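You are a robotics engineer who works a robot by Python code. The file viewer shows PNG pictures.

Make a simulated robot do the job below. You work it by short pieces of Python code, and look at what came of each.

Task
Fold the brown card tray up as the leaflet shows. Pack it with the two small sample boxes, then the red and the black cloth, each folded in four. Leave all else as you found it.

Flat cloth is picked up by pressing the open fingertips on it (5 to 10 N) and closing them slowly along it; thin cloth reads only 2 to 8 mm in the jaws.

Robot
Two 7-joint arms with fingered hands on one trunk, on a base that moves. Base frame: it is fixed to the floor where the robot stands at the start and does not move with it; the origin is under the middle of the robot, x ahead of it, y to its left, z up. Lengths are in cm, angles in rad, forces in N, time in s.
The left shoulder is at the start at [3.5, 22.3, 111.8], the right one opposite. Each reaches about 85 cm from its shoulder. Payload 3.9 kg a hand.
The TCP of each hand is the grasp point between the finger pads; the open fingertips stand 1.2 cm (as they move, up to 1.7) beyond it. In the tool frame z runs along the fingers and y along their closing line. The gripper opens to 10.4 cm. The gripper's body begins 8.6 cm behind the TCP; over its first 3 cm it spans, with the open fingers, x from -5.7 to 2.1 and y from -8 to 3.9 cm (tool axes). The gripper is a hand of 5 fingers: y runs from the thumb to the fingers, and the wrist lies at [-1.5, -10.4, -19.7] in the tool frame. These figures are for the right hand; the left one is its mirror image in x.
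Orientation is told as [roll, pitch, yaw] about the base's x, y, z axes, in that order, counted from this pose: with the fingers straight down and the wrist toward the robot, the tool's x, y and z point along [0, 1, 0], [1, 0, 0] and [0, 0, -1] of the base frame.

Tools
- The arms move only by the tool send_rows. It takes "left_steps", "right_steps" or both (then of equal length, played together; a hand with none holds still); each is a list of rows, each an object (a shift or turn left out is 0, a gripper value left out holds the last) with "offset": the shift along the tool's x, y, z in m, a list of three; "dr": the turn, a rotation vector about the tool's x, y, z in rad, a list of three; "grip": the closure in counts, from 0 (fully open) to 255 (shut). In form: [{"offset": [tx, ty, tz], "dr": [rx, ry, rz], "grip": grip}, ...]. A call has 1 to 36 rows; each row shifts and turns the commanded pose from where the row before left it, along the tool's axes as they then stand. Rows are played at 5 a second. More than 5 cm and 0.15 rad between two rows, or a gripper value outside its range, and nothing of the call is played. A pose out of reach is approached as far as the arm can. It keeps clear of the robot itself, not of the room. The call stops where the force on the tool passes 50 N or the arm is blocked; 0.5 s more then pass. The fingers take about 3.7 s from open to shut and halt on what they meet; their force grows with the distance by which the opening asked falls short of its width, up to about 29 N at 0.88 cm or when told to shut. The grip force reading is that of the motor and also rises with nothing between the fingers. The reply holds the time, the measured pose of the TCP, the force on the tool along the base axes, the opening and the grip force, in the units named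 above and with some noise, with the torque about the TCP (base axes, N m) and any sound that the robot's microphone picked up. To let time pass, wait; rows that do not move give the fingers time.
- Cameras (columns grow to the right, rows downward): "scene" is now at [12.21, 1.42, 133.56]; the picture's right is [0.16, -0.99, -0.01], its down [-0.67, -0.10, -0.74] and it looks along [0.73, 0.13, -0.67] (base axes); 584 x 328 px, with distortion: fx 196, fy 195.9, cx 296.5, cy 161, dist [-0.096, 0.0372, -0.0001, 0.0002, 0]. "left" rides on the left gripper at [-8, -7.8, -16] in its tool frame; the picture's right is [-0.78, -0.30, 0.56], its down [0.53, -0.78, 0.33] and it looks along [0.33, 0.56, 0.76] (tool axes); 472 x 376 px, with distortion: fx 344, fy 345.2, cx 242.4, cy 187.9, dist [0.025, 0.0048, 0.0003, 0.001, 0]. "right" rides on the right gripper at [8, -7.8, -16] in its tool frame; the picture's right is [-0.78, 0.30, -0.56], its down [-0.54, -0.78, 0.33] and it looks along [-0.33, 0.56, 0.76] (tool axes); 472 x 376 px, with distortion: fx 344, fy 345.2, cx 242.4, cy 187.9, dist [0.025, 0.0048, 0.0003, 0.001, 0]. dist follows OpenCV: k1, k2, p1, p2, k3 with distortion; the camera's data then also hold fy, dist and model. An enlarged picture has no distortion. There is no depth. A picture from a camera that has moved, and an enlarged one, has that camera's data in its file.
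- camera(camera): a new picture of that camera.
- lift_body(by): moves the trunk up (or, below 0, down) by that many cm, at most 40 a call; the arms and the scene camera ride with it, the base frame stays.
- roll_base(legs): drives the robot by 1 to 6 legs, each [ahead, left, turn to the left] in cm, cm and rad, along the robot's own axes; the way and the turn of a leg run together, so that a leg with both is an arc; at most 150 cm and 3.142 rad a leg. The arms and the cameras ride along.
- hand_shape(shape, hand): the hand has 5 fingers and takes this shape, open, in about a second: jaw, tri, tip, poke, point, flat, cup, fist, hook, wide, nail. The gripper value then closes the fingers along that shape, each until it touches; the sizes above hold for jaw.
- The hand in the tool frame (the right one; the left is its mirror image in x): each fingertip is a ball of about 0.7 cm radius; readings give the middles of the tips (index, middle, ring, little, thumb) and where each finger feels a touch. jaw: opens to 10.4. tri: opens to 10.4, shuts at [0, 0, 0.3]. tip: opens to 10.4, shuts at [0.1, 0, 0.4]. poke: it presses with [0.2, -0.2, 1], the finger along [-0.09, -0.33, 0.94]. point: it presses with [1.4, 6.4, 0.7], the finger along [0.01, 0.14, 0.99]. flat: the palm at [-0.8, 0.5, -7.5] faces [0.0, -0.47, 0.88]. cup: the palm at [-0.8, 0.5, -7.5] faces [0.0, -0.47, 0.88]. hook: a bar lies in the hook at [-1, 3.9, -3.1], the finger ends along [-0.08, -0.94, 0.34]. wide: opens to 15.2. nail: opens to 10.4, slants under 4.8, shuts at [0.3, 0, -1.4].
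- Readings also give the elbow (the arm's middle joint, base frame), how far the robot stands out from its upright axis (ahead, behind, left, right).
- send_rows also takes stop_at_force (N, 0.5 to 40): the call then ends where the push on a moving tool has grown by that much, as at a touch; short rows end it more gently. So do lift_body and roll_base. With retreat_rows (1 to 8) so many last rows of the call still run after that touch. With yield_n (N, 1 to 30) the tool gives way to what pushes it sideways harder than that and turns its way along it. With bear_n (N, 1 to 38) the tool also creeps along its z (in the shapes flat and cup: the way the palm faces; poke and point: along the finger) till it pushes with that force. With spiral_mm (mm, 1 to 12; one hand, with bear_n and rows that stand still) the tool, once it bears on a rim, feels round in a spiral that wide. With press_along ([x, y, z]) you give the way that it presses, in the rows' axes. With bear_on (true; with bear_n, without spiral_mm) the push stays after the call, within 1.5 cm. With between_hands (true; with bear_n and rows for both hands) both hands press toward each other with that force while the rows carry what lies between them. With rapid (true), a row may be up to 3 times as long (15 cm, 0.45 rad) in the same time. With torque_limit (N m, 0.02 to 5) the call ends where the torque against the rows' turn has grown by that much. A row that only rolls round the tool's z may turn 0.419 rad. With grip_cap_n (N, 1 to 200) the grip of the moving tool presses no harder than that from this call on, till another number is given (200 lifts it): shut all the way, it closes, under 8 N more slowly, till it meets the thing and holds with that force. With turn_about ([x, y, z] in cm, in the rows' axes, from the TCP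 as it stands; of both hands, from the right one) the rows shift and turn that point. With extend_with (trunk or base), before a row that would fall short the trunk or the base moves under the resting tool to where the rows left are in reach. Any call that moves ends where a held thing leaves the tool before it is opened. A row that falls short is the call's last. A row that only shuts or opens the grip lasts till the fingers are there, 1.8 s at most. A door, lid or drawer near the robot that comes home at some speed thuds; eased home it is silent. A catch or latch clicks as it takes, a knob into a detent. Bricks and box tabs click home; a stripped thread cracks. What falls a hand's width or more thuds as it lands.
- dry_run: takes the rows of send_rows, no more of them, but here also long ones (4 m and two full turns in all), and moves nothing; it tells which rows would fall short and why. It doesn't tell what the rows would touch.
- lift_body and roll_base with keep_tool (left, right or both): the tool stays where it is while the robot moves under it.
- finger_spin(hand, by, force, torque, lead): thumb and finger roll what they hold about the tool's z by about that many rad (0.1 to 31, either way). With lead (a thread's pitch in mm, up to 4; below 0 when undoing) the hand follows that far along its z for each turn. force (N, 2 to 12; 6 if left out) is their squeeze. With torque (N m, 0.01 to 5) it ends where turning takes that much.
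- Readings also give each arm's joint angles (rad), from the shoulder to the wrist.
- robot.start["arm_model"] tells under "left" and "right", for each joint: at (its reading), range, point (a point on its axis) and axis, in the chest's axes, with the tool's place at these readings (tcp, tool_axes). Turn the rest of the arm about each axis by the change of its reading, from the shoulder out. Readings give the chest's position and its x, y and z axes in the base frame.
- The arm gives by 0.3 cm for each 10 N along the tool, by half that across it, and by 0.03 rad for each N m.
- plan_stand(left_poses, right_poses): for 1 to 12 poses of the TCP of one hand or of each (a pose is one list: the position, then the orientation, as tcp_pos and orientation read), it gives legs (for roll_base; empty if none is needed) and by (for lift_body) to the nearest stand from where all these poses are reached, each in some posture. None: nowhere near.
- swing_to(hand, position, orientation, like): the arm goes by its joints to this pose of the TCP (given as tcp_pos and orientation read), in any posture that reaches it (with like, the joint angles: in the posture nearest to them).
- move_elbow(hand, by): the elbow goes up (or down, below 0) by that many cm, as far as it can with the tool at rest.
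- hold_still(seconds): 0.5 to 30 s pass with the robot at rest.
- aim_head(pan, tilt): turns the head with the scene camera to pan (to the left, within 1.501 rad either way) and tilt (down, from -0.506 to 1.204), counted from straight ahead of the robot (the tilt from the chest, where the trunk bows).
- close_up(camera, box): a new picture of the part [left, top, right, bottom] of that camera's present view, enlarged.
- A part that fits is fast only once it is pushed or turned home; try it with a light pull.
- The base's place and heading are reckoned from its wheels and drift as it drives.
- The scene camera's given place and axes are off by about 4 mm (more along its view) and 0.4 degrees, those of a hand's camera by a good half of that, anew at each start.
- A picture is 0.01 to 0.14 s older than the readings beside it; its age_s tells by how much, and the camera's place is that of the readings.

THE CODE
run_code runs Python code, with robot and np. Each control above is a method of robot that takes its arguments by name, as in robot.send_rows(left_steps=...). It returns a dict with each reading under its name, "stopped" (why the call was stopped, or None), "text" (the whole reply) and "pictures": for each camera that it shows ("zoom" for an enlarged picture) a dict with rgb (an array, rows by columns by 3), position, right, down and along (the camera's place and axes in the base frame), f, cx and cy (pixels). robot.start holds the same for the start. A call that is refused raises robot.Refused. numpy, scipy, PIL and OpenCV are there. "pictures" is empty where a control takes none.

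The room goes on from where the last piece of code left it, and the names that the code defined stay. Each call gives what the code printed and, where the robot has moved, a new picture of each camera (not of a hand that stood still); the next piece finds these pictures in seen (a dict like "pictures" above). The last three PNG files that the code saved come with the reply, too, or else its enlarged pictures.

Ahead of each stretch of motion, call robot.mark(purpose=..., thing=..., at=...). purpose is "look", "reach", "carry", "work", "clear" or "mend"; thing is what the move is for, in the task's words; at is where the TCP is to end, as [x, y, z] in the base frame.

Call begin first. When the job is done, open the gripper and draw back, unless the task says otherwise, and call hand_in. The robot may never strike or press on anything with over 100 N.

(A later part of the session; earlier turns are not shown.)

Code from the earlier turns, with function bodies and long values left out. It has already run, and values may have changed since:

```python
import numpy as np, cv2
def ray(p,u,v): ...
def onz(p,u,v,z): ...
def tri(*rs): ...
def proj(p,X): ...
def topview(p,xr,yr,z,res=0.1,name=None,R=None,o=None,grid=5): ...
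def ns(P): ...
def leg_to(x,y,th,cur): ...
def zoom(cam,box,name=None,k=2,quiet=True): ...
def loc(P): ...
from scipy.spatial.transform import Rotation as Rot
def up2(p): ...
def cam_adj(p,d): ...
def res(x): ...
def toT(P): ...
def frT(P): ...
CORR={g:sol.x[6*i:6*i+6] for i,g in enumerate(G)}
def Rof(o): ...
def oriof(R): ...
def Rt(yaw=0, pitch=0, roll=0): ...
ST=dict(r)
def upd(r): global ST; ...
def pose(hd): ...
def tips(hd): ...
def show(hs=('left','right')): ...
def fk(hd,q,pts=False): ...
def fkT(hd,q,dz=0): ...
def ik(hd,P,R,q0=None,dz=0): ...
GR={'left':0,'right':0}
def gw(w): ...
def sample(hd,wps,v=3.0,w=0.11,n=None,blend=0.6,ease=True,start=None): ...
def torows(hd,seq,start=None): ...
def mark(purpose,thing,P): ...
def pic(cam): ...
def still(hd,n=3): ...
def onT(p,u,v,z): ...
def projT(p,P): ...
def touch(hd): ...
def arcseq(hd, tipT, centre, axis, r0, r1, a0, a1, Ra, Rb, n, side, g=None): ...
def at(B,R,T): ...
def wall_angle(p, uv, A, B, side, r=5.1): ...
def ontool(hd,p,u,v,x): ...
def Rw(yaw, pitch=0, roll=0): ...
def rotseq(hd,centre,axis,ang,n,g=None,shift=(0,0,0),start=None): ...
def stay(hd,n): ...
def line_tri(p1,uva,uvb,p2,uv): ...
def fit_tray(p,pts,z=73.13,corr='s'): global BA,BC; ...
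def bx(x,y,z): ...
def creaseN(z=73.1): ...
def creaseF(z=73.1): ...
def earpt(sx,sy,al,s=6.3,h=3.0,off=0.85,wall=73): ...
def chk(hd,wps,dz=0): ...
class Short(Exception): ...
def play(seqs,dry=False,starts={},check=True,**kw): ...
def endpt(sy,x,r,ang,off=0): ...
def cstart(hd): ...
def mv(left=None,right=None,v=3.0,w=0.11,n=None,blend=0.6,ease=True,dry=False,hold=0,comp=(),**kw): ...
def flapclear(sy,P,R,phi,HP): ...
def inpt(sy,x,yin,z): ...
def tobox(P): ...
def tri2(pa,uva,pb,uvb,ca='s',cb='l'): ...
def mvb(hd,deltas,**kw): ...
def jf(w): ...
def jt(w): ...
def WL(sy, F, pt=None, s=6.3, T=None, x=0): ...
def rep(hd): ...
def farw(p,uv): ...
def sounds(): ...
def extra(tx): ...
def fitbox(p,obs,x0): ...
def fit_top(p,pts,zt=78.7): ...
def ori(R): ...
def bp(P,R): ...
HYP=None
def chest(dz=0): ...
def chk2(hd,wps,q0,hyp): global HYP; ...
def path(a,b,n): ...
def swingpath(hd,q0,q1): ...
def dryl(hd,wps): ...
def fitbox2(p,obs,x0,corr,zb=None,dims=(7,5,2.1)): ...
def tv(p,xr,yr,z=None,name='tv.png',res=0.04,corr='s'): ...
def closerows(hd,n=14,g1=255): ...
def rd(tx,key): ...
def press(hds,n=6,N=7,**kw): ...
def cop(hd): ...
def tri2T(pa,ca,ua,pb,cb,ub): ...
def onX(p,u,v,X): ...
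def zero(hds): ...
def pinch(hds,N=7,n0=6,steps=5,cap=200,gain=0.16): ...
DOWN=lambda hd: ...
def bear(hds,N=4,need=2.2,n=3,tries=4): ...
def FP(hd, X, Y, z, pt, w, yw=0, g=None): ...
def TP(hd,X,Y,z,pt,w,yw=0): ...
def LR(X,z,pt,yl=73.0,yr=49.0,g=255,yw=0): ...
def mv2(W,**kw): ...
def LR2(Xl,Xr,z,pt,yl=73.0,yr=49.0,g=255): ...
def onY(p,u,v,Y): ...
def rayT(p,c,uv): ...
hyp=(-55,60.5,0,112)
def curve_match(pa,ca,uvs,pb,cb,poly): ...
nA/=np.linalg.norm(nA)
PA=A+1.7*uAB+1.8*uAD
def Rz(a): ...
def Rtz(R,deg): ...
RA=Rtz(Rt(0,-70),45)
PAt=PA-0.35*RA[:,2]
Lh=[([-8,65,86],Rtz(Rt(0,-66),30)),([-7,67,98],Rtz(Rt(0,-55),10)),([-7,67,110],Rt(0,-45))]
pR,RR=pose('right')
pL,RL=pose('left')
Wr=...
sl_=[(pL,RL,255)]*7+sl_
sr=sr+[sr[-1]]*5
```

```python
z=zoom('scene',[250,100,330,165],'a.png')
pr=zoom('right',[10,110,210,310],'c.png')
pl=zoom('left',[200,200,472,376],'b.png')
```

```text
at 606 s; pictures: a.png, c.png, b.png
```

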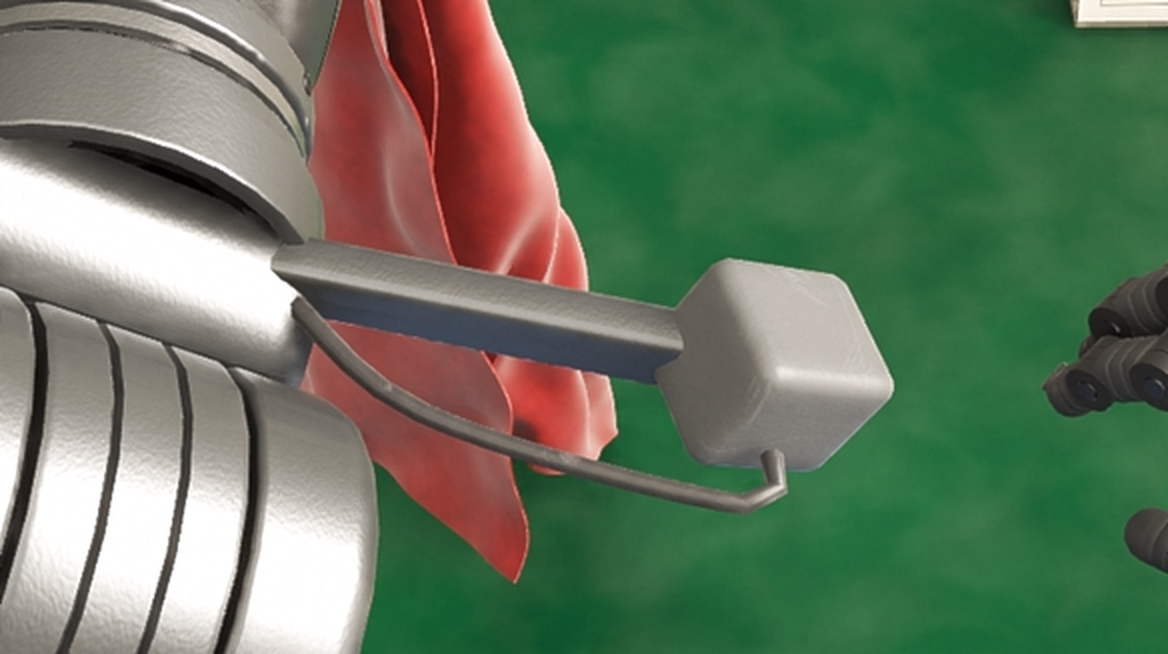

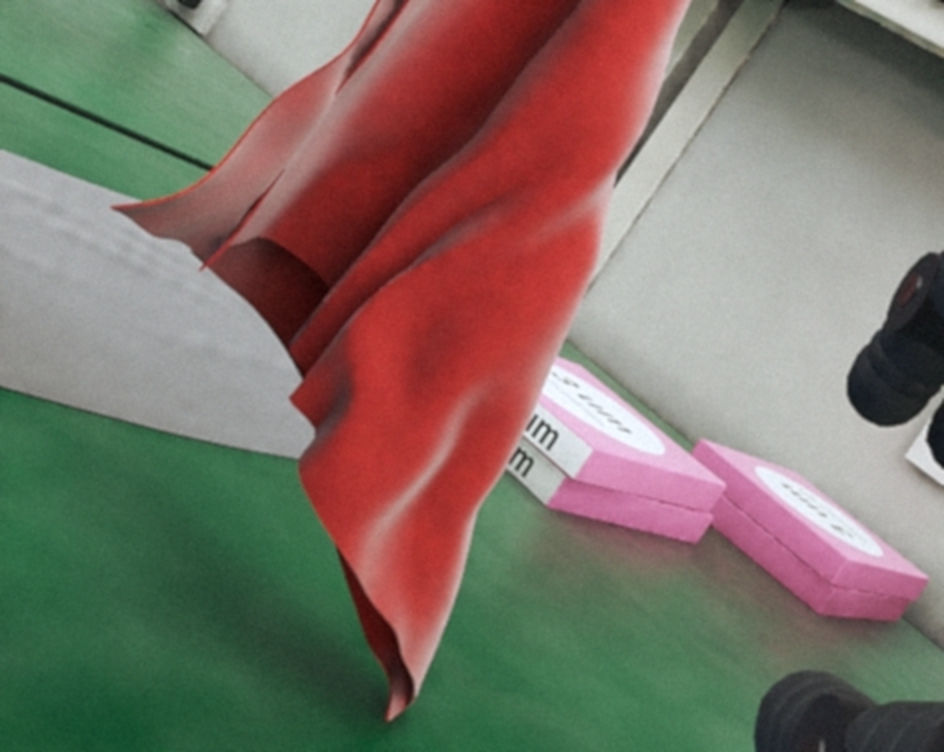

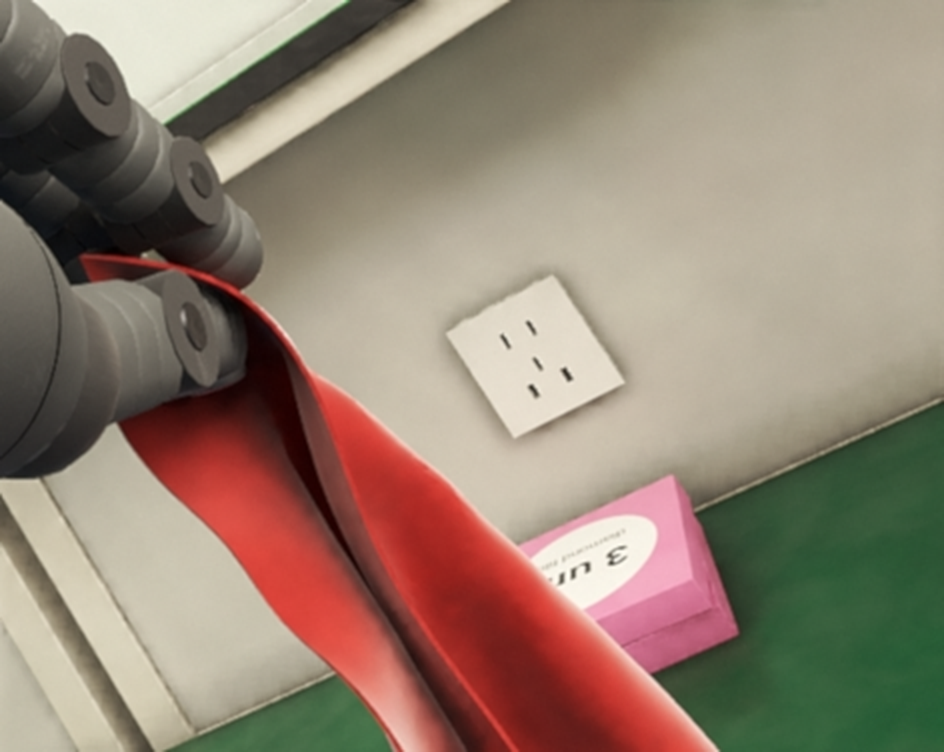

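```python
Bc,e=tri2T(z,'s',(516,582),pr,'r',(112,208));print('B',Bc,e)
eB=curve_match(z,'s',[(528,530),(512,420),(490,360),(448,250),(432,160),(410,95),(385,40)],pr,'r',[(112,208),(170,196),(215,168),(260,118),(300,80),(345,50),(378,0)])
zs=cam_adj(z,CORR['s'])
pL,RL=pose('left');Aq=pL+RL@[0,0,-2.1]
for nm,uv in dict(D=(200,270),e1=(275,180),e2=(340,88),e3=(405,5),arch=(258,238),arch2=(322,285),tip=(388,720)).items():
    o,d=rayT(pr,'r',uv);print(nm)
    for s in [34,36,38,40,42,44]:
        P=o+d*s;print('   ',s,P.round(1),np.ravel(projT(zs,P)).round(0),round(np.linalg.norm(P-pL),1))
```

```text
B [-13.3   64.13  83.82] 0.04
(528, 530) [204. 175.] (array([-12.41,  63.72,  85.24]), 0.0)
(512, 420) [343.  51.] (array([-11.21,  63.99,  88.84]), 0.0)
(490, 360) [378.   0.] (array([-10.52,  64.63,  90.26]), 0.22)
(448, 250) [378.   0.] (array([-8.22, 66.32, 90.78]), 1.24)
(432, 160) [378.   0.] (array([-6.62, 67.21, 91.36]), 2.21)
(410, 95) [378.   0.] (array([-5.37, 68.11, 91.78]), 2.85)
(385, 40) [378.   0.] (array([-4.25, 69.02, 92.11]), 3.35)
D
    34 [-9.7 65.7 82.7] [471. 505.] 25.4
    36 [-8.6 67.2 82.3] [424. 484.] 25.8
    38 [-7.4 68.8 81.8] [379. 463.] 26.3
    40 [-6.2 70.4 81.3] [335. 442.] 26.9
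    42 [-5.1 71.9 80.8] [292. 423.] 27.6
    44 [-3.9 73.5 80.4] [251. 404.] 28.5
e1
    34 [-9.3 66.  85.3] [455. 442.] 22.8
    36 [-8.1 67.6 85. ] [406. 417.] 23.0
    38 [-6.9 69.1 84.6] [358. 393.] 23.4
    40 [-5.7 70.7 84.3] [312. 369.] 24.0
    42 [-4.5 72.3 84. ] [267. 346.] 24.7
    44 [-3.3 73.8 83.7] [223. 324.] 25.5
e2
    34 [-9.1 66.2 87.9] [439. 381.] 20.2
    36 [-7.9 67.8 87.7] [387. 352.] 20.3
    38 [-6.6 69.4 87.5] [336. 324.] 20.6
    40 [-5.4 71.  87.4] [287. 297.] 21.0
    42 [-4.2 72.6 87.2] [239. 271.] 21.7
    44 [-3.  74.2 87. ] [193. 245.] 22.5
e3
    34 [-8.9 66.2 90.4] [429. 319.] 17.7
    36 [-7.7 67.8 90.3] [375. 286.] 17.7
    38 [-6.5 69.4 90.3] [322. 254.] 17.8
    40 [-5.2 71.  90.3] [270. 223.] 18.2
    42 [-4.  72.6 90.3] [220. 193.] 18.8
    44 [-2.8 74.2 90.3] [171. 163.] 19.6
arch
    34 [-9.1 65.5 84. ] [474. 464.] 24.2
    36 [-7.9 67.1 83.6] [426. 440.] 24.4
    38 [-6.7 68.6 83.2] [381. 417.] 24.9
    40 [-5.5 70.2 82.8] [336. 395.] 25.5
    42 [-4.3 71.7 82.4] [293. 374.] 26.2
    44 [-3.1 73.3 82. ] [252. 353.] 27.0
arch2
    34 [-7.8 64.4 83.8] [513. 433.] 24.4
    36 [-6.5 65.9 83.3] [468. 409.] 24.7
    38 [-5.2 67.4 82.9] [425. 385.] 25.1
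    40 [-3.9 68.8 82.5] [383. 362.] 25.7
    42 [-2.6 70.3 82.1] [342. 340.] 26.4
    44 [-1.4 71.8 81.7] [302. 318.] 27.3
tip
    34 [-4.9 57.8 76.5] [722. 494.] 32.9
    36 [-3.4 58.8 75.6] [690. 475.] 33.5
    38 [-1.9 59.9 74.8] [659. 456.] 34.3
    40 [-0.5 61.  74. ] [629. 438.] 35.1
    42 [ 1.  62.1 73.1] [601. 421.] 36.1
    44 [ 2.4 63.2 72.3] [574. 405.] 37.1
at 606 s; pictures: none, as the robot has not moved
```

```python
eBC=curve_match(z,'s',[(490,560),(450,525),(410,492),(378,462)],pr,'r',[(112,208),(135,220),(158,236),(185,243),(200,260),(240,295),(285,345)])
eBA=curve_match(z,'s',[(524,560),(528,525),(520,480)],pr,'r',[(112,208),(170,196),(215,168),(260,118),(300,80),(345,50)])
```

```text
(490, 560) [134. 219.] (array([-12.28,  64.94,  83.51]), 0.0)
(450, 525) [160. 236.] (array([-10.65,  66.26,  82.98]), 0.0)
(410, 492) [181. 242.] (array([-9.17, 67.61, 82.64]), 0.0)
(378, 462) [201. 261.] (array([-7.56, 68.79, 82.03]), 0.0)
(524, 560) [156. 199.] (array([-12.86,  63.87,  84.38]), 0.0)
(528, 525) [212. 170.] (array([-12.33,  63.71,  85.4 ]), 0.0)
(520, 480) [270. 109.] (array([-11.95,  63.85,  87.05]), 0.0)
at 606 s; pictures: none, as the robot has not moved
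```

```python
Bp=np.array([-13.3,64.13,83.82]);uBC=np.array([0.757,0.608,-0.24]);uBA=np.array([0.45,-0.15,0.88])
nB=np.cross(uBA,uBC);nB/=np.linalg.norm(nB)
def Ryz(y,z):
    z=np.array(z,float);z/=np.linalg.norm(z);y=np.array(y,float);y-=z*(y@z);y/=np.linalg.norm(y);return np.c_[np.cross(y,z),y,z]
RBt=Ryz(-nB+[0,0,0.2],uBC+0.1*uBA)
PB=Bp+2.0*uBC+2.0*uBA;PBt=PB-0.35*RBt[:,2]
print(np.degrees(np.arccos(RBt[:,1]@-nB)),PBt)
def qpath(hd,wps,hyp=None,n=16,q0=None,start=None):
    global HYP
    s,_=sample(hd,wps,n=n,start=start);q=np.array(q0 if q0 is not None else ST[hd+'_joint angles']);HYP=hyp
    try:
        for i,(P,R,g) in enumerate(s):
            q,e=ik(hd,P,R,q)
            if i%2==1 or i==len(s)-1: print(hd[0],P.round(1),q.round(2),round(e,2),'elb',fkT(hd,q)[2][3].round(0))
    finally: HYP=None
    return q
q=qpath('right',[(PBt-7*RBt[:,2],RBt),(PBt,RBt)])
print()
q2=qpath('right',[([-12,56,88],Ryz([0.5,-0.85,0],[0.8,0.5,-0.3])),([-10,49,96],Ryz([0.6,-0.5,0.6],[0.75,0.2,-0.6])),([-7,46,102],Rt(0,-35))],q0=q,start=(PBt,RBt))
print()
pL,RL=pose('left')
for rz,yw,pt in[(-45,10,-60),(-70,15,-60),(-90,20,-60)]:
    print(rz);qpath('left',[([-7,69,102],Rtz(Rt(yw,pt),rz))],n=4)
```

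```text
11.154322690607374 [-11.16  64.84  85.15]
r [-12.4  48.5  87.7] [ 0.48  1.15 -1.08  2.15  1.47  0.42 -0.42] 0.0 elb [-45.   9.  98.]
r [-13.1  50.6  87.5] [ 0.39  1.04 -1.08  2.19  1.75  0.58 -0.57] 0.0 elb [-45.  11.  95.]
r [-13.9  52.7  87.2] [ 0.32  0.9  -1.09  2.22  1.9   0.75 -0.62] 0.0 elb [-45.  13.  91.]
r [-14.6  54.8  86.9] [ 0.24  0.74 -1.09  2.24  1.99  0.91 -0.61] 0.0 elb [-46.  17.  87.]
r [-15.4  56.9  86.7] [ 0.17  0.56 -1.08  2.24  2.04  1.06 -0.58] 0.0 elb [-48.  22.  83.]
r [-16.1  59.1  86.4] [ 0.1   0.37 -1.07  2.22  2.06  1.19 -0.52] 0.0 elb [-50.  28.  81.]
r [-15.2  61.8  85.9] [ 0.09  0.19 -1.05  2.14  2.1   1.27 -0.46] 0.0 elb [-50.  33.  79.]
r [-11.2  64.8  85.2] [ 0.18  0.09 -1.02  1.98  2.14  1.24 -0.44] 0.0 elb [-47.  37.  79.]

r [-11.6  60.7  86.5] [ 0.18  0.18 -0.99  2.11  2.19  1.31 -0.6 ] 0.0 elb [-47.  34.  80.]
r [-11.8  55.5  88.6] [ 0.21  0.29 -0.96  2.26  2.26  1.4  -0.83] 0.0 elb [-46.  30.  80.]
r [-11.3  53.4  91. ] [ 0.29  0.35 -0.95  2.34  2.32  1.48 -1.09] 0.0 elb [-44.  28.  81.]
r [-10.7  51.4  93.3] [ 0.39  0.41 -0.95  2.4   2.38  1.54 -1.35] 0.01 elb [-41.  26.  83.]
r [-10.1  49.4  95.6] [ 0.49  0.47 -0.94  2.45  2.46  1.59 -1.59] 0.02 elb [-39.  24.  85.]
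r [-9. 48. 98.] [ 0.42  0.33 -0.65  2.49  2.66  1.52 -2.11] 0.03 elb [-39.  28.  83.]
r [ -7.8  46.8 100.4] [ 0.41 -0.05 -0.33  2.48  2.81  1.52 -2.83] 0.06 elb [-39.  40.  81.]
r [ -7.  46. 102.] [ 0.54 -0.06 -0.32  2.44  2.84  1.67 -2.98] 1.05 elb [-35.  40.  83.]

-45
l [ -7.  68. 105.] [ 0.51  0.02 -0.82  2.28 -1.06 -1.48  1.  ] 0.0 elb [-37.  82.  83.]
l [ -7.  69. 102.] [ 0.46 -0.14 -0.81  2.11 -1.32 -1.64  1.35] 0.0 elb [-38.  76.  82.]
-70
l [ -7.  68. 105.] [ 0.52 -0.08 -0.84  2.18 -1.23 -1.58  1.18] 0.0 elb [-36.  78.  83.]
l [ -7.  69. 102.] [ 0.55 -0.32 -0.74  1.92 -1.44 -1.89  1.68] 0.02 elb [-36.  71.  85.]
-90
l [ -7.  68. 105.] [ 0.54 -0.15 -0.84  2.1  -1.34 -1.67  1.34] 0.0 elb [-36.  76.  84.]
l [ -7.  69. 102.] [ 0.59 -0.38 -0.65  1.84 -1.45 -1.99  1.99] 2.6 elb [-36.  69.  86.]
at 606 s; pictures: none, as the robot has not moved
```

```python
def Rty(R,deg): return R@Rot.from_euler('y',deg,degrees=True).as_matrix()
for a in (35,-35): print(a,Rty(Rt(0,-20),a)[:,2].round(2))
RL1=Rty(Rt(0,-22),-38)
q=qpath('left',[([-5,68,107],RL1)],n=8)
mv(left=[([-5,68,107],RL1,255)],dry=True)
```

```text
35 [ 0.28  0.57 -0.77]
-35 [ 0.28 -0.57 -0.77]
l [ -6.6  67.2 107.8] [ 0.67  0.17 -0.63  2.43 -0.36 -1.46  0.63] 0.02 elb [-32.  87.  86.]
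l [ -6.   67.5 107.5] [ 0.71  0.15 -0.42  2.41  0.03 -1.55  0.65] 0.01 elb [-31.  87.  87.]
l [ -5.4  67.8 107.2] [ 0.75  0.13 -0.22  2.31  0.37 -1.61  0.66] 0.0 elb [-30.  86.  88.]
l [ -5.  68. 107.] [ 0.78  0.11 -0.11  2.22  0.56 -1.66  0.67] 0.0 elb [-29.  86.  88.]
every row is in reach
left fingertips at the last pose, as now bent (base frame): [[75.6, -29.3, 107.3], [74.8, -28.0, 106.2], [73.8, -26.8, 105.4], [72.5, -25.2, 105.5], [74.5, -29.2, 106.5]]
at 607 s; pictures: scene
```

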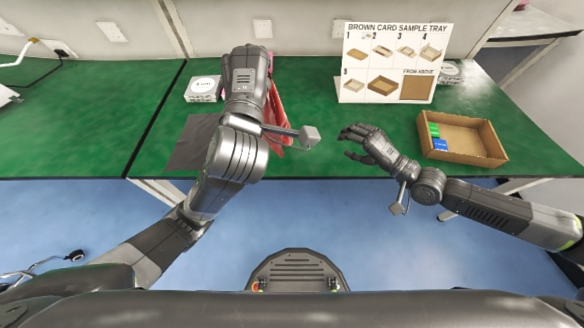

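```python
mark('mend','red cloth',[-5,68,108.5])
mv(left=[([-5,68,108.5],RL1,255)],w=0.13)
show(['left'])
z=zoom('scene',[220,50,350,170],'a.png')
pr=zoom('right',[0,20,290,310],'c.png')
```

```text
t 608.9 stopped None
left [ -4.97  68.04 108.58] ypr [ -0.2 -21.8 -38.1] F [ 0.27  0.16 -0.2 ] w 0.0 gf 9.7 q [ 0.85  0.26 -0.2   2.22  0.65 -1.61  0.82]
at 609 s; pictures: scene, left, a.png, c.png
```

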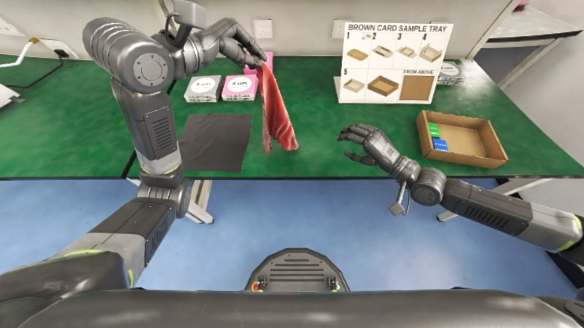

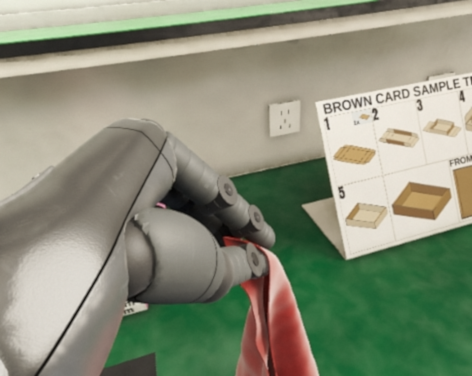

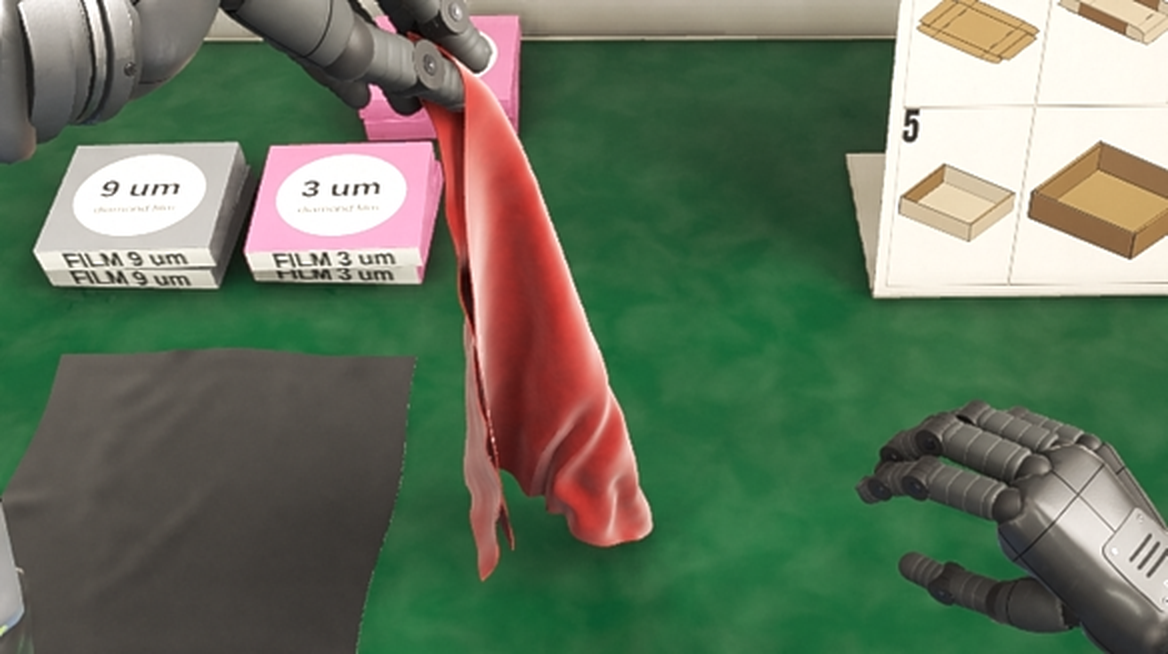

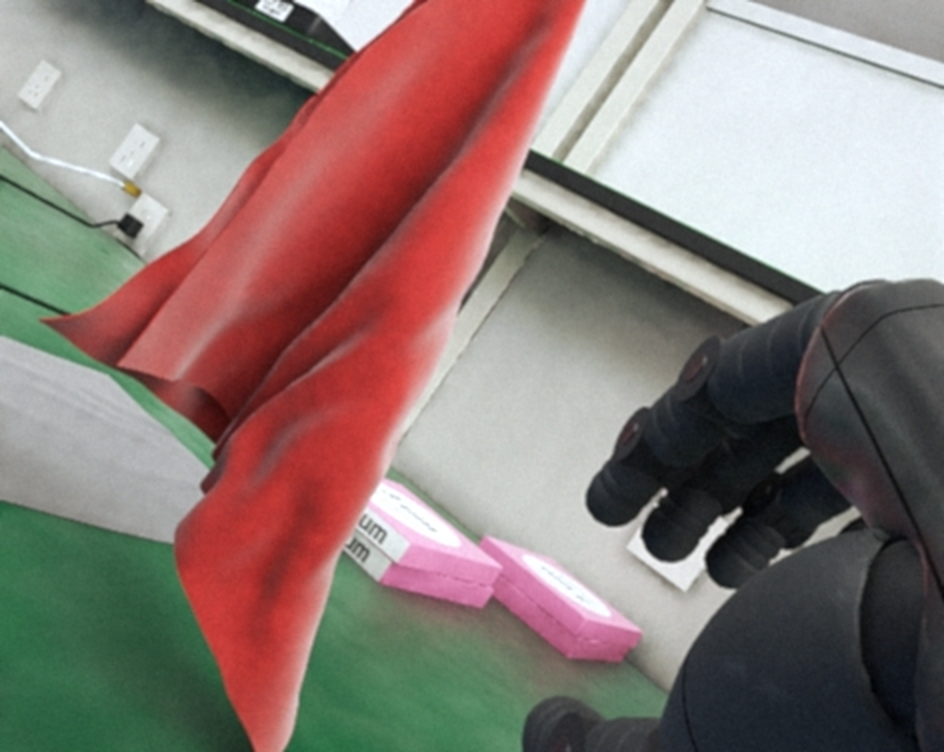

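```python
z=zoom('scene',[255,112,300,162],'a.png')
pr=zoom('right',[0,100,130,230],'c.png')
```

```text
at 610 s; pictures: a.png, c.png
```

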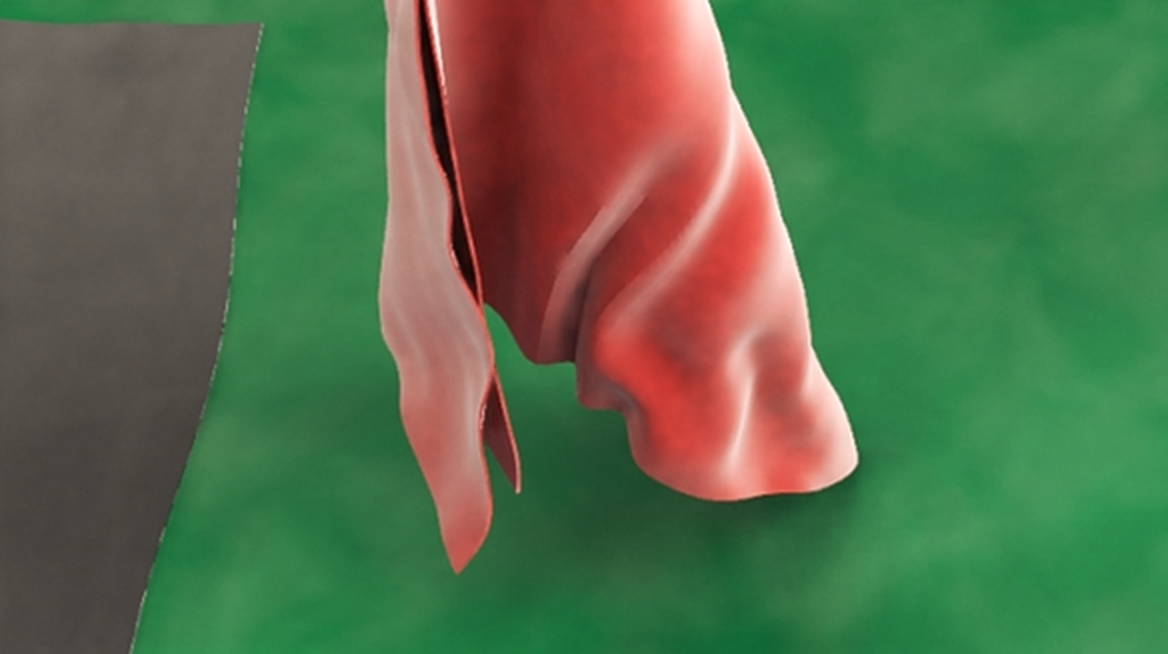

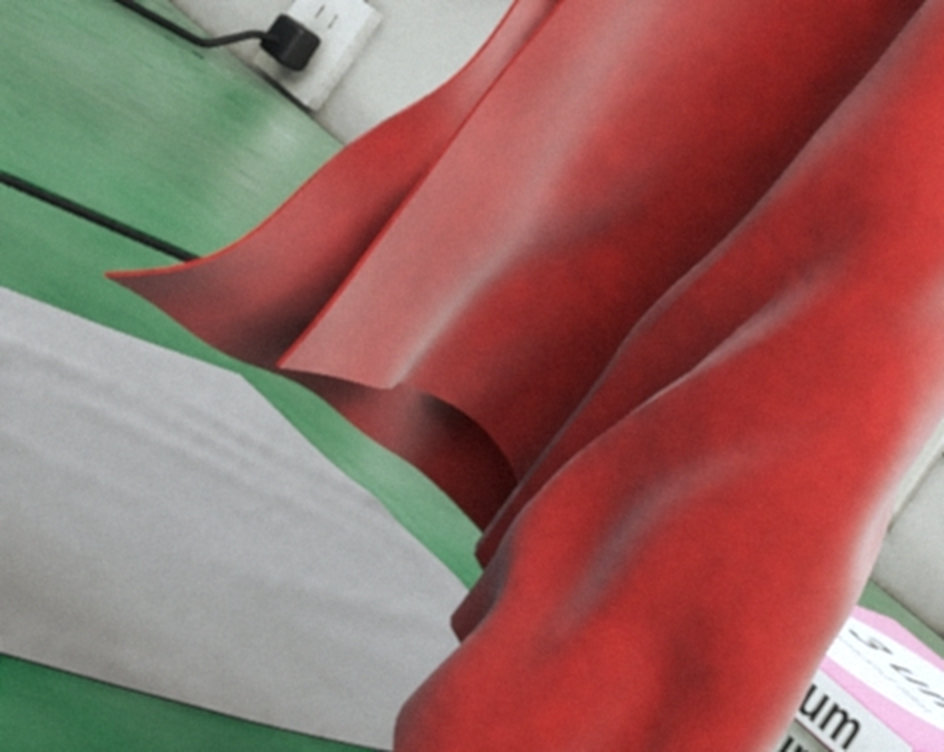

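```python
print('B',tri2T(z,'s',(458,573),pr,'r',(106,274)));print('D',tri2T(z,'s',(519,492),pr,'r',(279,367)))
print('AD');eDA=curve_match(z,'s',[(510,430),(495,370),(478,280),(460,200),(445,100)],pr,'r',[(279,367),(340,290),(400,205),(470,115),(560,0)])
print('DC');eDC=curve_match(z,'s',[(505,465),(490,440)],pr,'r',[(279,367),(340,378),(392,388),(410,383),(450,402),(490,435),(517,475)])
print('BA');eBA=curve_match(z,'s',[(480,545),(492,500),(483,430),(492,360),(475,300),(452,250)],pr,'r',[(106,274),(170,270),(230,245),(290,195),(350,140),(430,95),(480,50),(515,0)])
print('BC');eBC=curve_match(z,'s',[(445,540),(428,480),(403,420),(395,360),(380,300)],pr,'r',[(106,274),(160,310),(220,352),(280,372),(340,415),(400,455),(450,495),(482,528)])
```

```text
B (array([-12.21,  68.71,  83.61]), 0.08)
D (array([-9.96, 67.48, 83.59]), 0.07)
AD
(510, 430) [359. 263.] (array([-9.77, 67.51, 85.59]), 0.0)
(495, 370) [437. 157.] (array([-9.63, 67.62, 87.58]), 0.0)
(478, 280) [549.  15.] (array([-9.44, 67.66, 90.36]), 0.0)
(460, 200) [559.   1.] (array([-8.37, 68.32, 90.92]), 0.56)
(445, 100) [560.   0.] (array([-7.02, 69.05, 91.42]), 1.39)
DC
(505, 465) [300. 371.] (array([-9.27, 67.88, 83.58]), 0.0)
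(490, 440) [327. 376.] (array([-8.54, 68.28, 83.57]), 0.0)
BA
(480, 545) [155. 271.] (array([-11.86,  68.21,  84.08]), 0.0)
(492, 500) [239. 237.] (array([-11.35,  67.85,  85.11]), 0.0)
(483, 430) [343. 146.] (array([-10.83,  67.86,  87.01]), 0.0)
(492, 360) [451.  76.] (array([-10.3 ,  67.5 ,  88.77]), 0.0)
(475, 300) [515.   0.] (array([-9.96, 67.72, 90.28]), 0.04)
(452, 250) [514.   1.] (array([-9.12, 68.41, 90.42]), 0.39)
BC
(445, 540) [140. 297.] (array([-11.25,  69.13,  83.41]), 0.0)
(428, 480) [225. 354.] (array([-9.2 , 69.77, 82.91]), 0.0)
(403, 420) [298. 385.] (array([-7.25, 70.57, 82.66]), 0.0)
(395, 360) [376. 439.] (array([-5.  , 71.05, 82.13]), 0.0)
(380, 300) [444. 490.] (array([-2.53, 71.75, 81.47]), 0.0)
at 610 s; pictures: none, as the robot has not moved
```

```python
for a,b in [((580,400),(452,625)),((540,360),(476,552)),((640,470),(395,735))]: print(tri2T(z,'s',a,pr,'r',b))
az,el=np.radians(55),np.radians(15)
RD=Ryz([np.sin(az),-np.cos(az),0],[np.cos(az)*np.cos(el),np.sin(az)*np.cos(el),np.sin(el)])
def TT(P,R,w): return (np.array(P,float)-R@[0,-w/2-0.78,0.3],R,gw(w))
WD=[TT([-14.2,58.5,84.3],RD,2.4),TT([-12.2,64.3,84.0],RD,2.0),TT([-10.85,67.6,84.1],RD,2.0),TT([-10.05,68.55,84.5],RD,2.0),TT([-8.85,69.0,85.3],RD,2.0)]
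for P,R,g in WD: print(P.round(1),[(P+R@t).round(1).tolist() for t in ([0.6,1.7,0.4],[-2.7,1.8,0],[-4.2,2,-1.3],[-5.8,2,-12.9])])
q=qpath('right',WD,n=14)
mv(right=WD,dry=True)
```

```text
(array([-5.15, 66.59, 80.76]), 0.04)
(array([-4.77, 67.52, 81.83]), 0.01)
(array([-6.15, 65.14, 79.2 ]), 0.07)
[-12.7  57.1  84.2] [[-11.2, 56.3, 84.9], [-10.9, 56.7, 81.6], [-11.2, 55.8, 79.8], [-17.4, 47.0, 75.3]]
[-10.9  63.   83.9] [[-9.4, 62.3, 84.6], [-9.0, 62.6, 81.3], [-9.4, 61.8, 79.5], [-15.6, 52.9, 75.0]]
[-9.6 66.3 84. ] [[-8.0, 65.6, 84.7], [-7.7, 65.9, 81.4], [-8.0, 65.1, 79.6], [-14.2, 56.2, 75.1]]
[-8.8 67.3 84.4] [[-7.2, 66.5, 85.1], [-6.9, 66.8, 81.8], [-7.2, 66.0, 80.0], [-13.4, 57.2, 75.5]]
[-7.6 67.7 85.2] [[-6.0, 67.0, 85.9], [-5.7, 67.3, 82.6], [-6.0, 66.5, 80.8], [-12.2, 57.6, 76.3]]
r [-12.   48.4  87.4] [ 0.55  1.15 -1.16  2.08  1.23  0.46 -0.11] 0.0 elb [-44.   9.  99.]
r [-12.2  50.4  86.7] [ 0.49  1.03 -1.17  2.02  1.3   0.59  0.05] 0.0 elb [-43.  11.  95.]
r [-12.4  52.4  86. ] [ 0.42  0.91 -1.18  1.97  1.38  0.71  0.2 ] 0.0 elb [-43.  13.  92.]
r [-12.5  54.4  85.2] [ 0.36  0.77 -1.18  1.92  1.46  0.81  0.34] 0.0 elb [-44.  16.  88.]
r [-12.7  56.5  84.5] [ 0.3   0.63 -1.17  1.88  1.55  0.89  0.49] 0.0 elb [-45.  20.  85.]
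r [-10.8  63.2  84. ] [ 0.33  0.4  -1.18  1.74  1.6   0.9   0.46] 0.0 elb [-43.  27.  82.]
r [-7.6 67.7 85.2] [ 0.41  0.25 -1.16  1.63  1.65  0.86  0.39] 0.0 elb [-40.  32.  82.]
every row is in reach
right fingertips at the last pose, as now bent (base frame): [[75.6, -30.2, 85.9], [75.6, -29.7, 84.3], [75.6, -29.7, 82.6], [75.8, -30.4, 80.9], [70.1, -30.7, 85.2]]
at 610 s; pictures: scene
```

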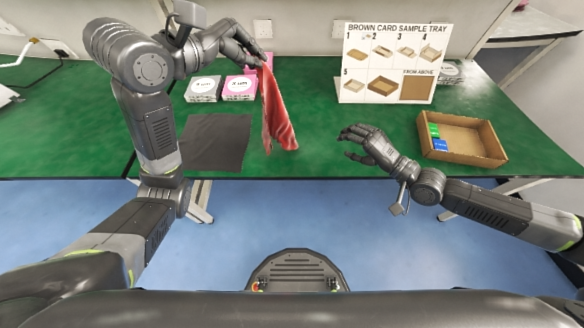

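```python
az,el=np.radians(53),np.radians(6)
RD=Ryz([np.sin(az),-np.cos(az),0],[np.cos(az)*np.cos(el),np.sin(az)*np.cos(el),np.sin(el)])
WD=[TT([-14.2,58.5,84.5],RD,2.4),TT([-12.0,64.8,84.0],RD,2.0),TT([-10.85,67.6,84.1],RD,2.0),TT([-10.05,68.55,84.5],RD,2.0),TT([-8.85,69.0,85.3],RD,2.0)]
mark('mend','red cloth',WD[-1][0])
mv(right=WD[:2],w=0.13)
show(['right']);print(tips('right').round(1))
z=zoom('scene',[250,112,320,175],'a.png')
pr=zoom('right',[60,100,330,370],'c.png')
```

```text
t 614.2 stopped None
right [-10.79  63.47  83.98] ypr [-36.9   0.2  95.8] F [2.74 0.36 0.1 ] w 2.07 gf 0.0 q [ 0.3   0.4  -1.13  1.87  1.84  0.87  0.11]
[[ -9.2  62.7  84.6]
 [ -9.2  62.9  83. ]
 [ -9.2  62.6  81.3]
 [ -9.7  61.7  79.6]
 [-12.1  64.7  84. ]]
at 614 s; pictures: scene, right, a.png, c.png
```

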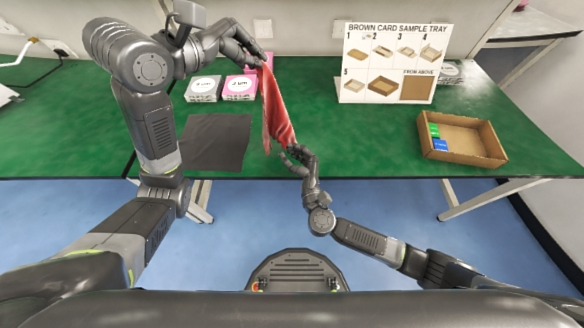

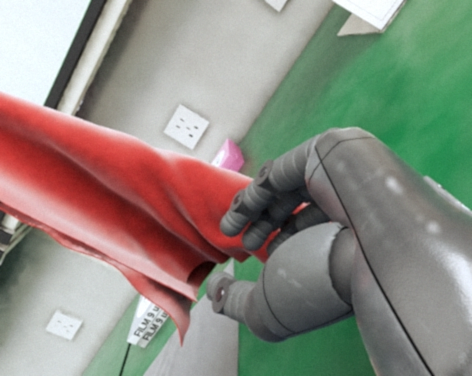

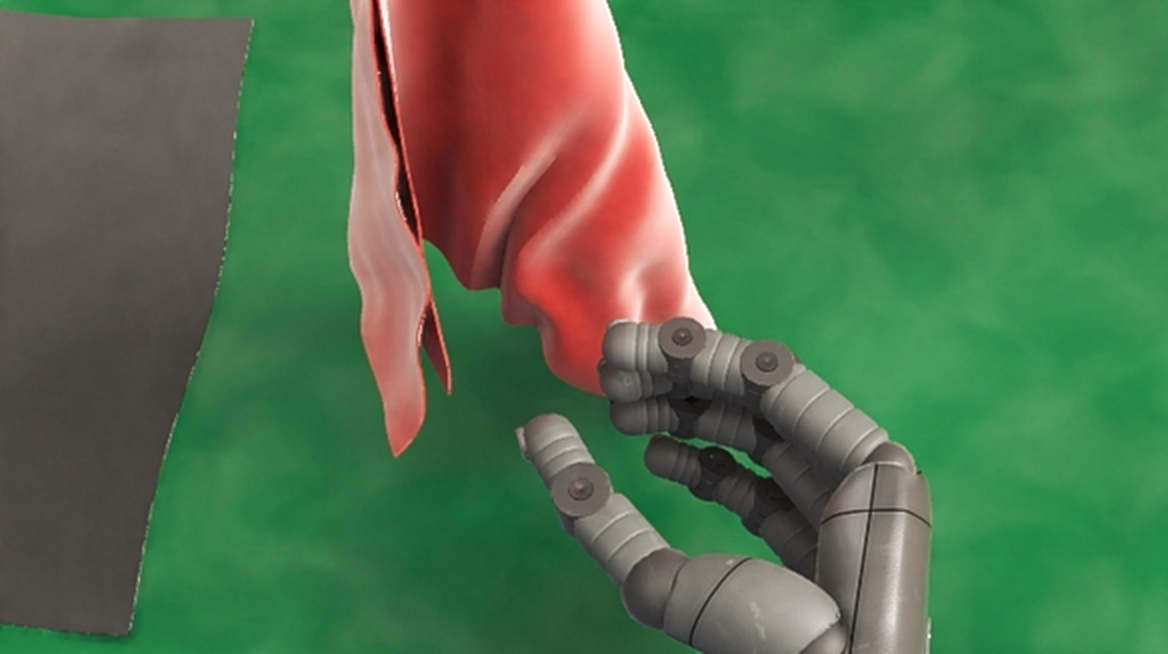

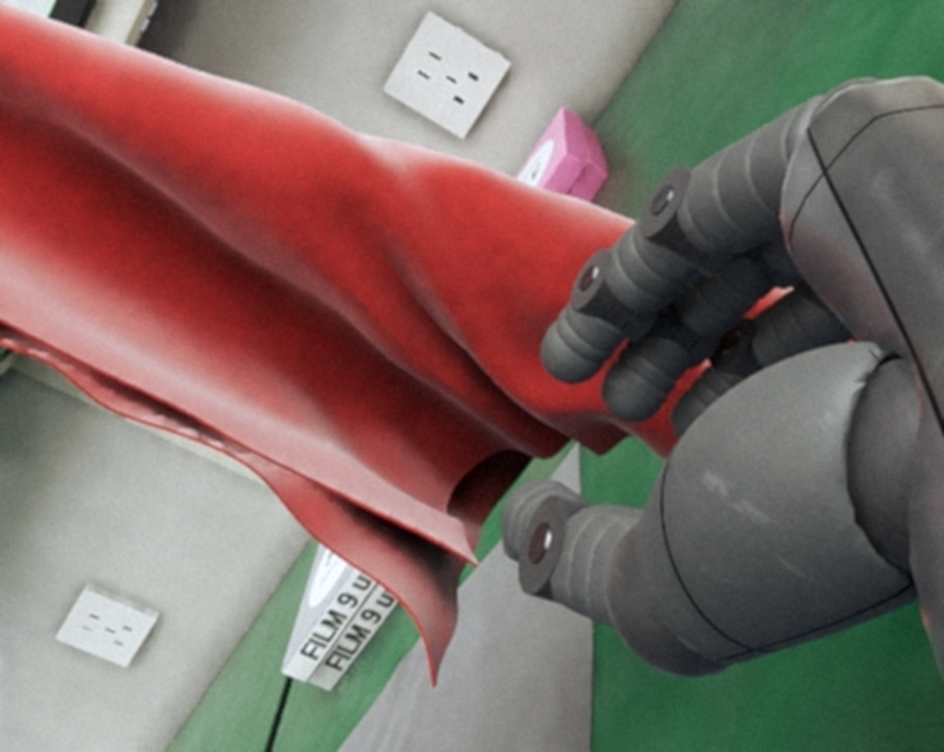

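```python
print(projT(cam_adj(z,CORR['s']),tips('right')[[0,4]]).round(0))
print('D',tri2T(z,'s',(449,394),pr,'r',(476,565)),'B',tri2T(z,'s',(396,458),pr,'r',(434,685)))
WD=[TT([-11.1,67.4,84.0],RD,2.0),TT([-10.5,68.45,84.3],RD,2.0),TT([-8.85,69.1,85.3],RD,2.0)]
mv(right=WD,v=1.1,blend=0.3)
show(['right']);print(tips('right').round(1))
z=zoom('scene',[245,112,315,175],'a.png')
pr=zoom('right',[60,100,330,370],'c.png')
```

```text
[[623. 345.]
 [549. 442.]]
D (array([-10.56,  67.63,  84.17]), 0.05) B (array([-12.71,  68.97,  84.15]), 0.09)
t 616.2 stopped None
right [-7.51 67.71 85.27] ypr [-37.3  -0.2  96. ] F [2.81 0.44 0.2 ] w 2.07 gf 0.1 q [ 0.37  0.25 -1.12  1.75  1.89  0.85  0.04]
[[-6.  66.9 86. ]
 [-5.9 67.1 84.3]
 [-5.9 66.8 82.6]
 [-6.4 65.9 80.9]
 [-8.8 69.  85.2]]
at 617 s; pictures: scene, right, a.png, c.png
```

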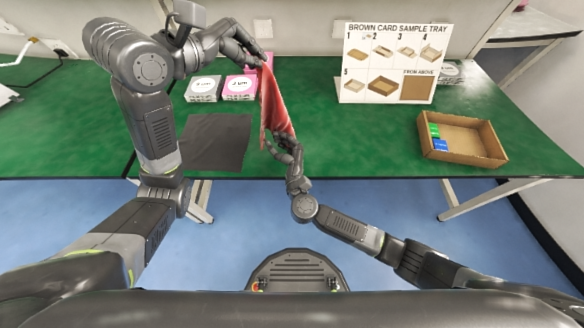

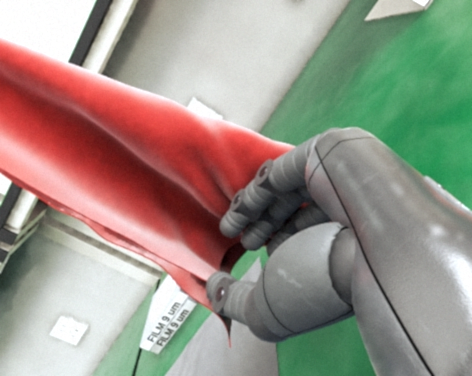

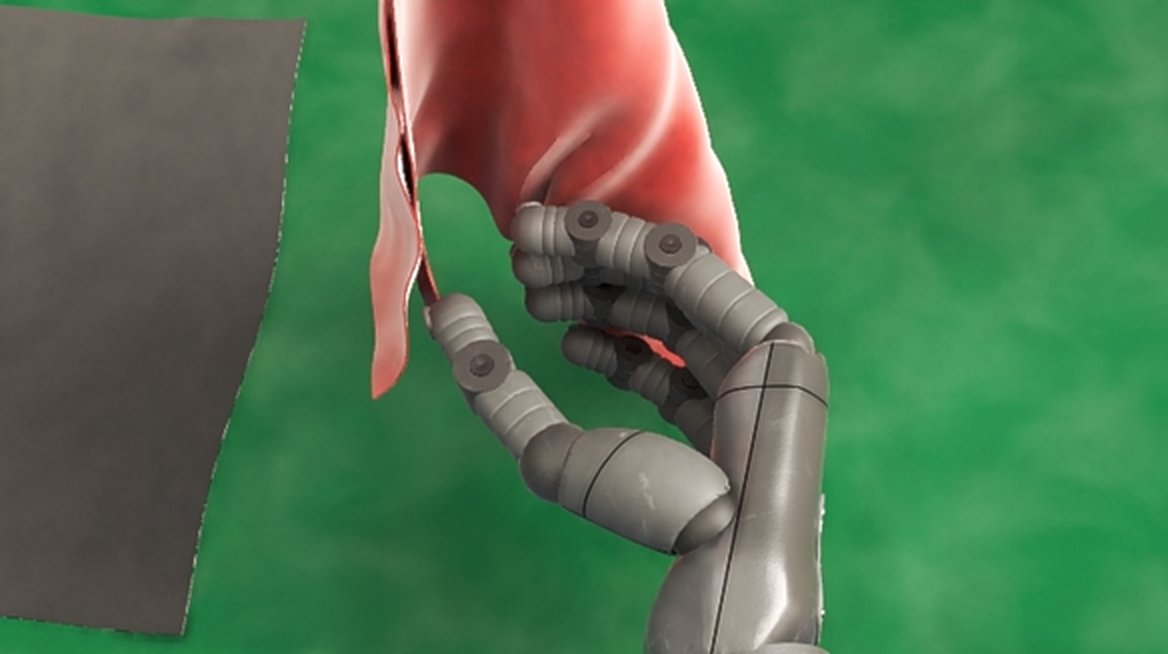

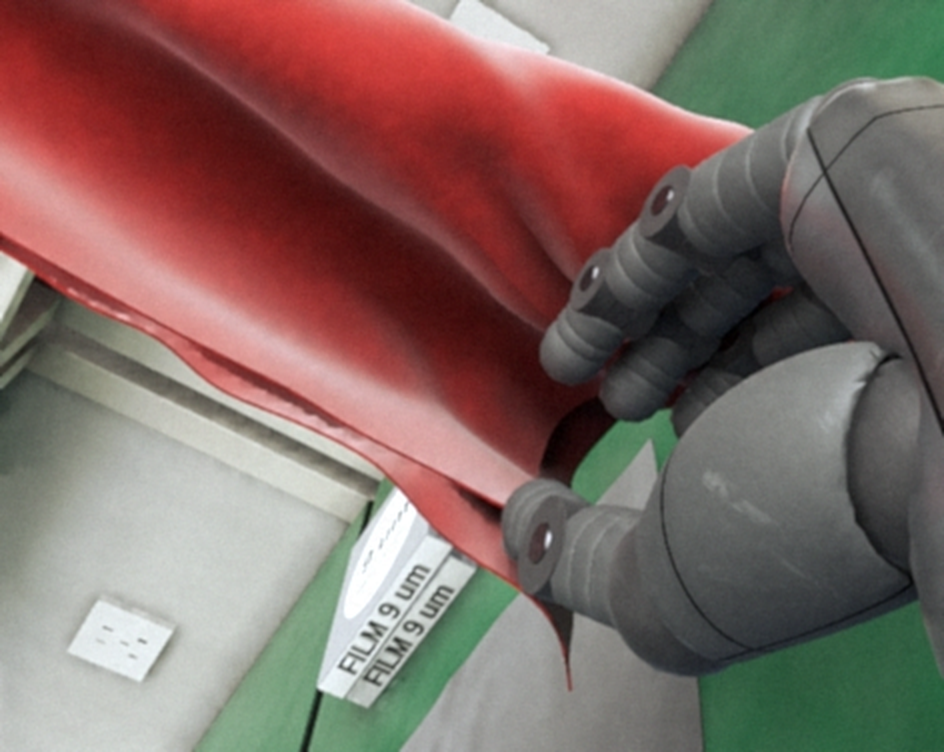

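```python
z=zoom('scene',[255,128,295,156],'a.png')
pr=zoom('right',[160,240,270,350],'c.png')
print(projT(cam_adj(z,CORR['s']),tips('right')[[0,4]]).round(0),projT(cam_adj(pr,CORR['r']),tips('right')[[0,4]]).round(0))
```

```text
[[580. 137.]
 [408. 348.]] [[609. -95.]
 [547. 331.]]
at 617 s; pictures: a.png, c.png
```

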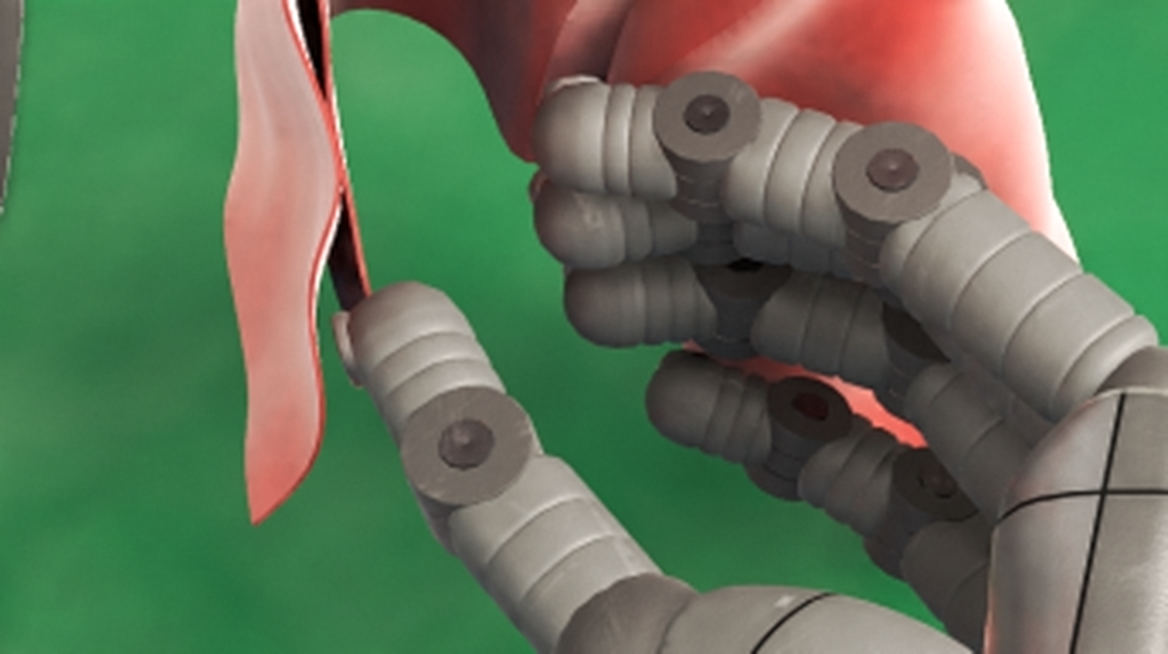

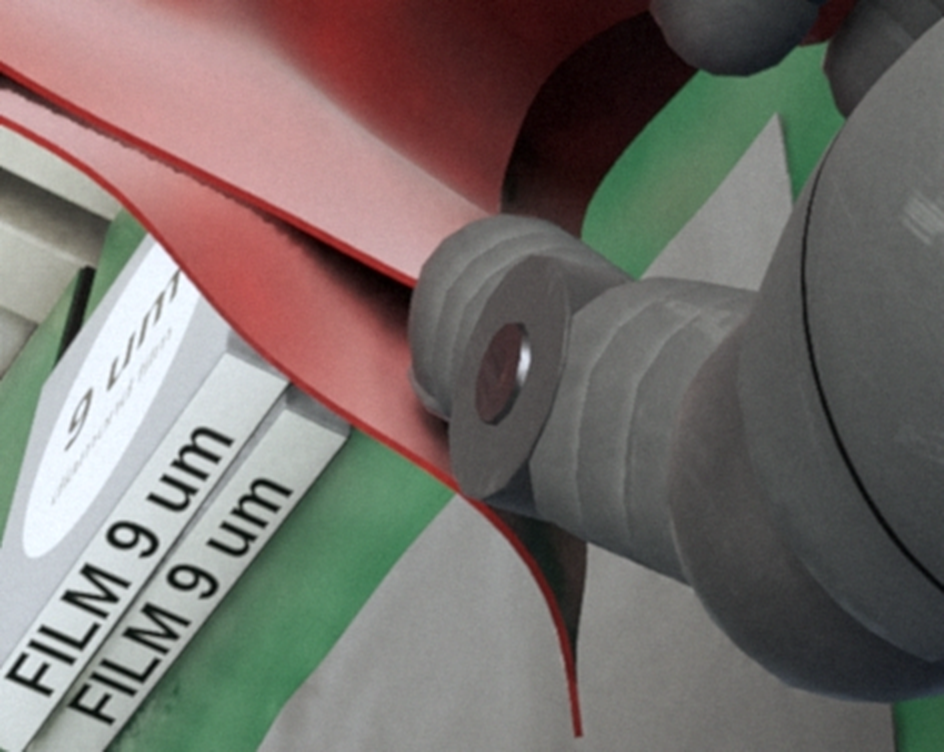

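```python
az,el=np.radians(44),np.radians(6)
RD=Ryz([np.sin(az),-np.cos(az),0],[np.cos(az)*np.cos(el),np.sin(az)*np.cos(el),np.sin(el)])
W=[TT([-9.3,69.1,83.6],RD,2.0),TT([-9.5,69.1,82.3],RD,2.0)]
mark('mend','red cloth',W[-1][0])
mv(right=W,v=1.0,blend=0.3,hold=2)
show(['right']);print(tips('right').round(1))
z=zoom('scene',[250,125,305,165],'a.png')
pr=zoom('right',[110,170,290,350],'c.png')
```

```text
t 618.1 stopped None
right [-8.51 67.67 82.2 ] ypr [-46.1  -0.1  95.9] F [2.61 0.22 0.4 ] w 2.07 gf 0.0 q [ 0.31  0.16 -1.14  1.63  1.75  1.02  0.1 ]
[[-7.1 66.6 82.9]
 [-7.  66.8 81.2]
 [-7.1 66.5 79.5]
 [-7.7 65.7 77.8]
 [-9.6 69.1 82.2]]
at 619 s; pictures: scene, right, a.png, c.png
```

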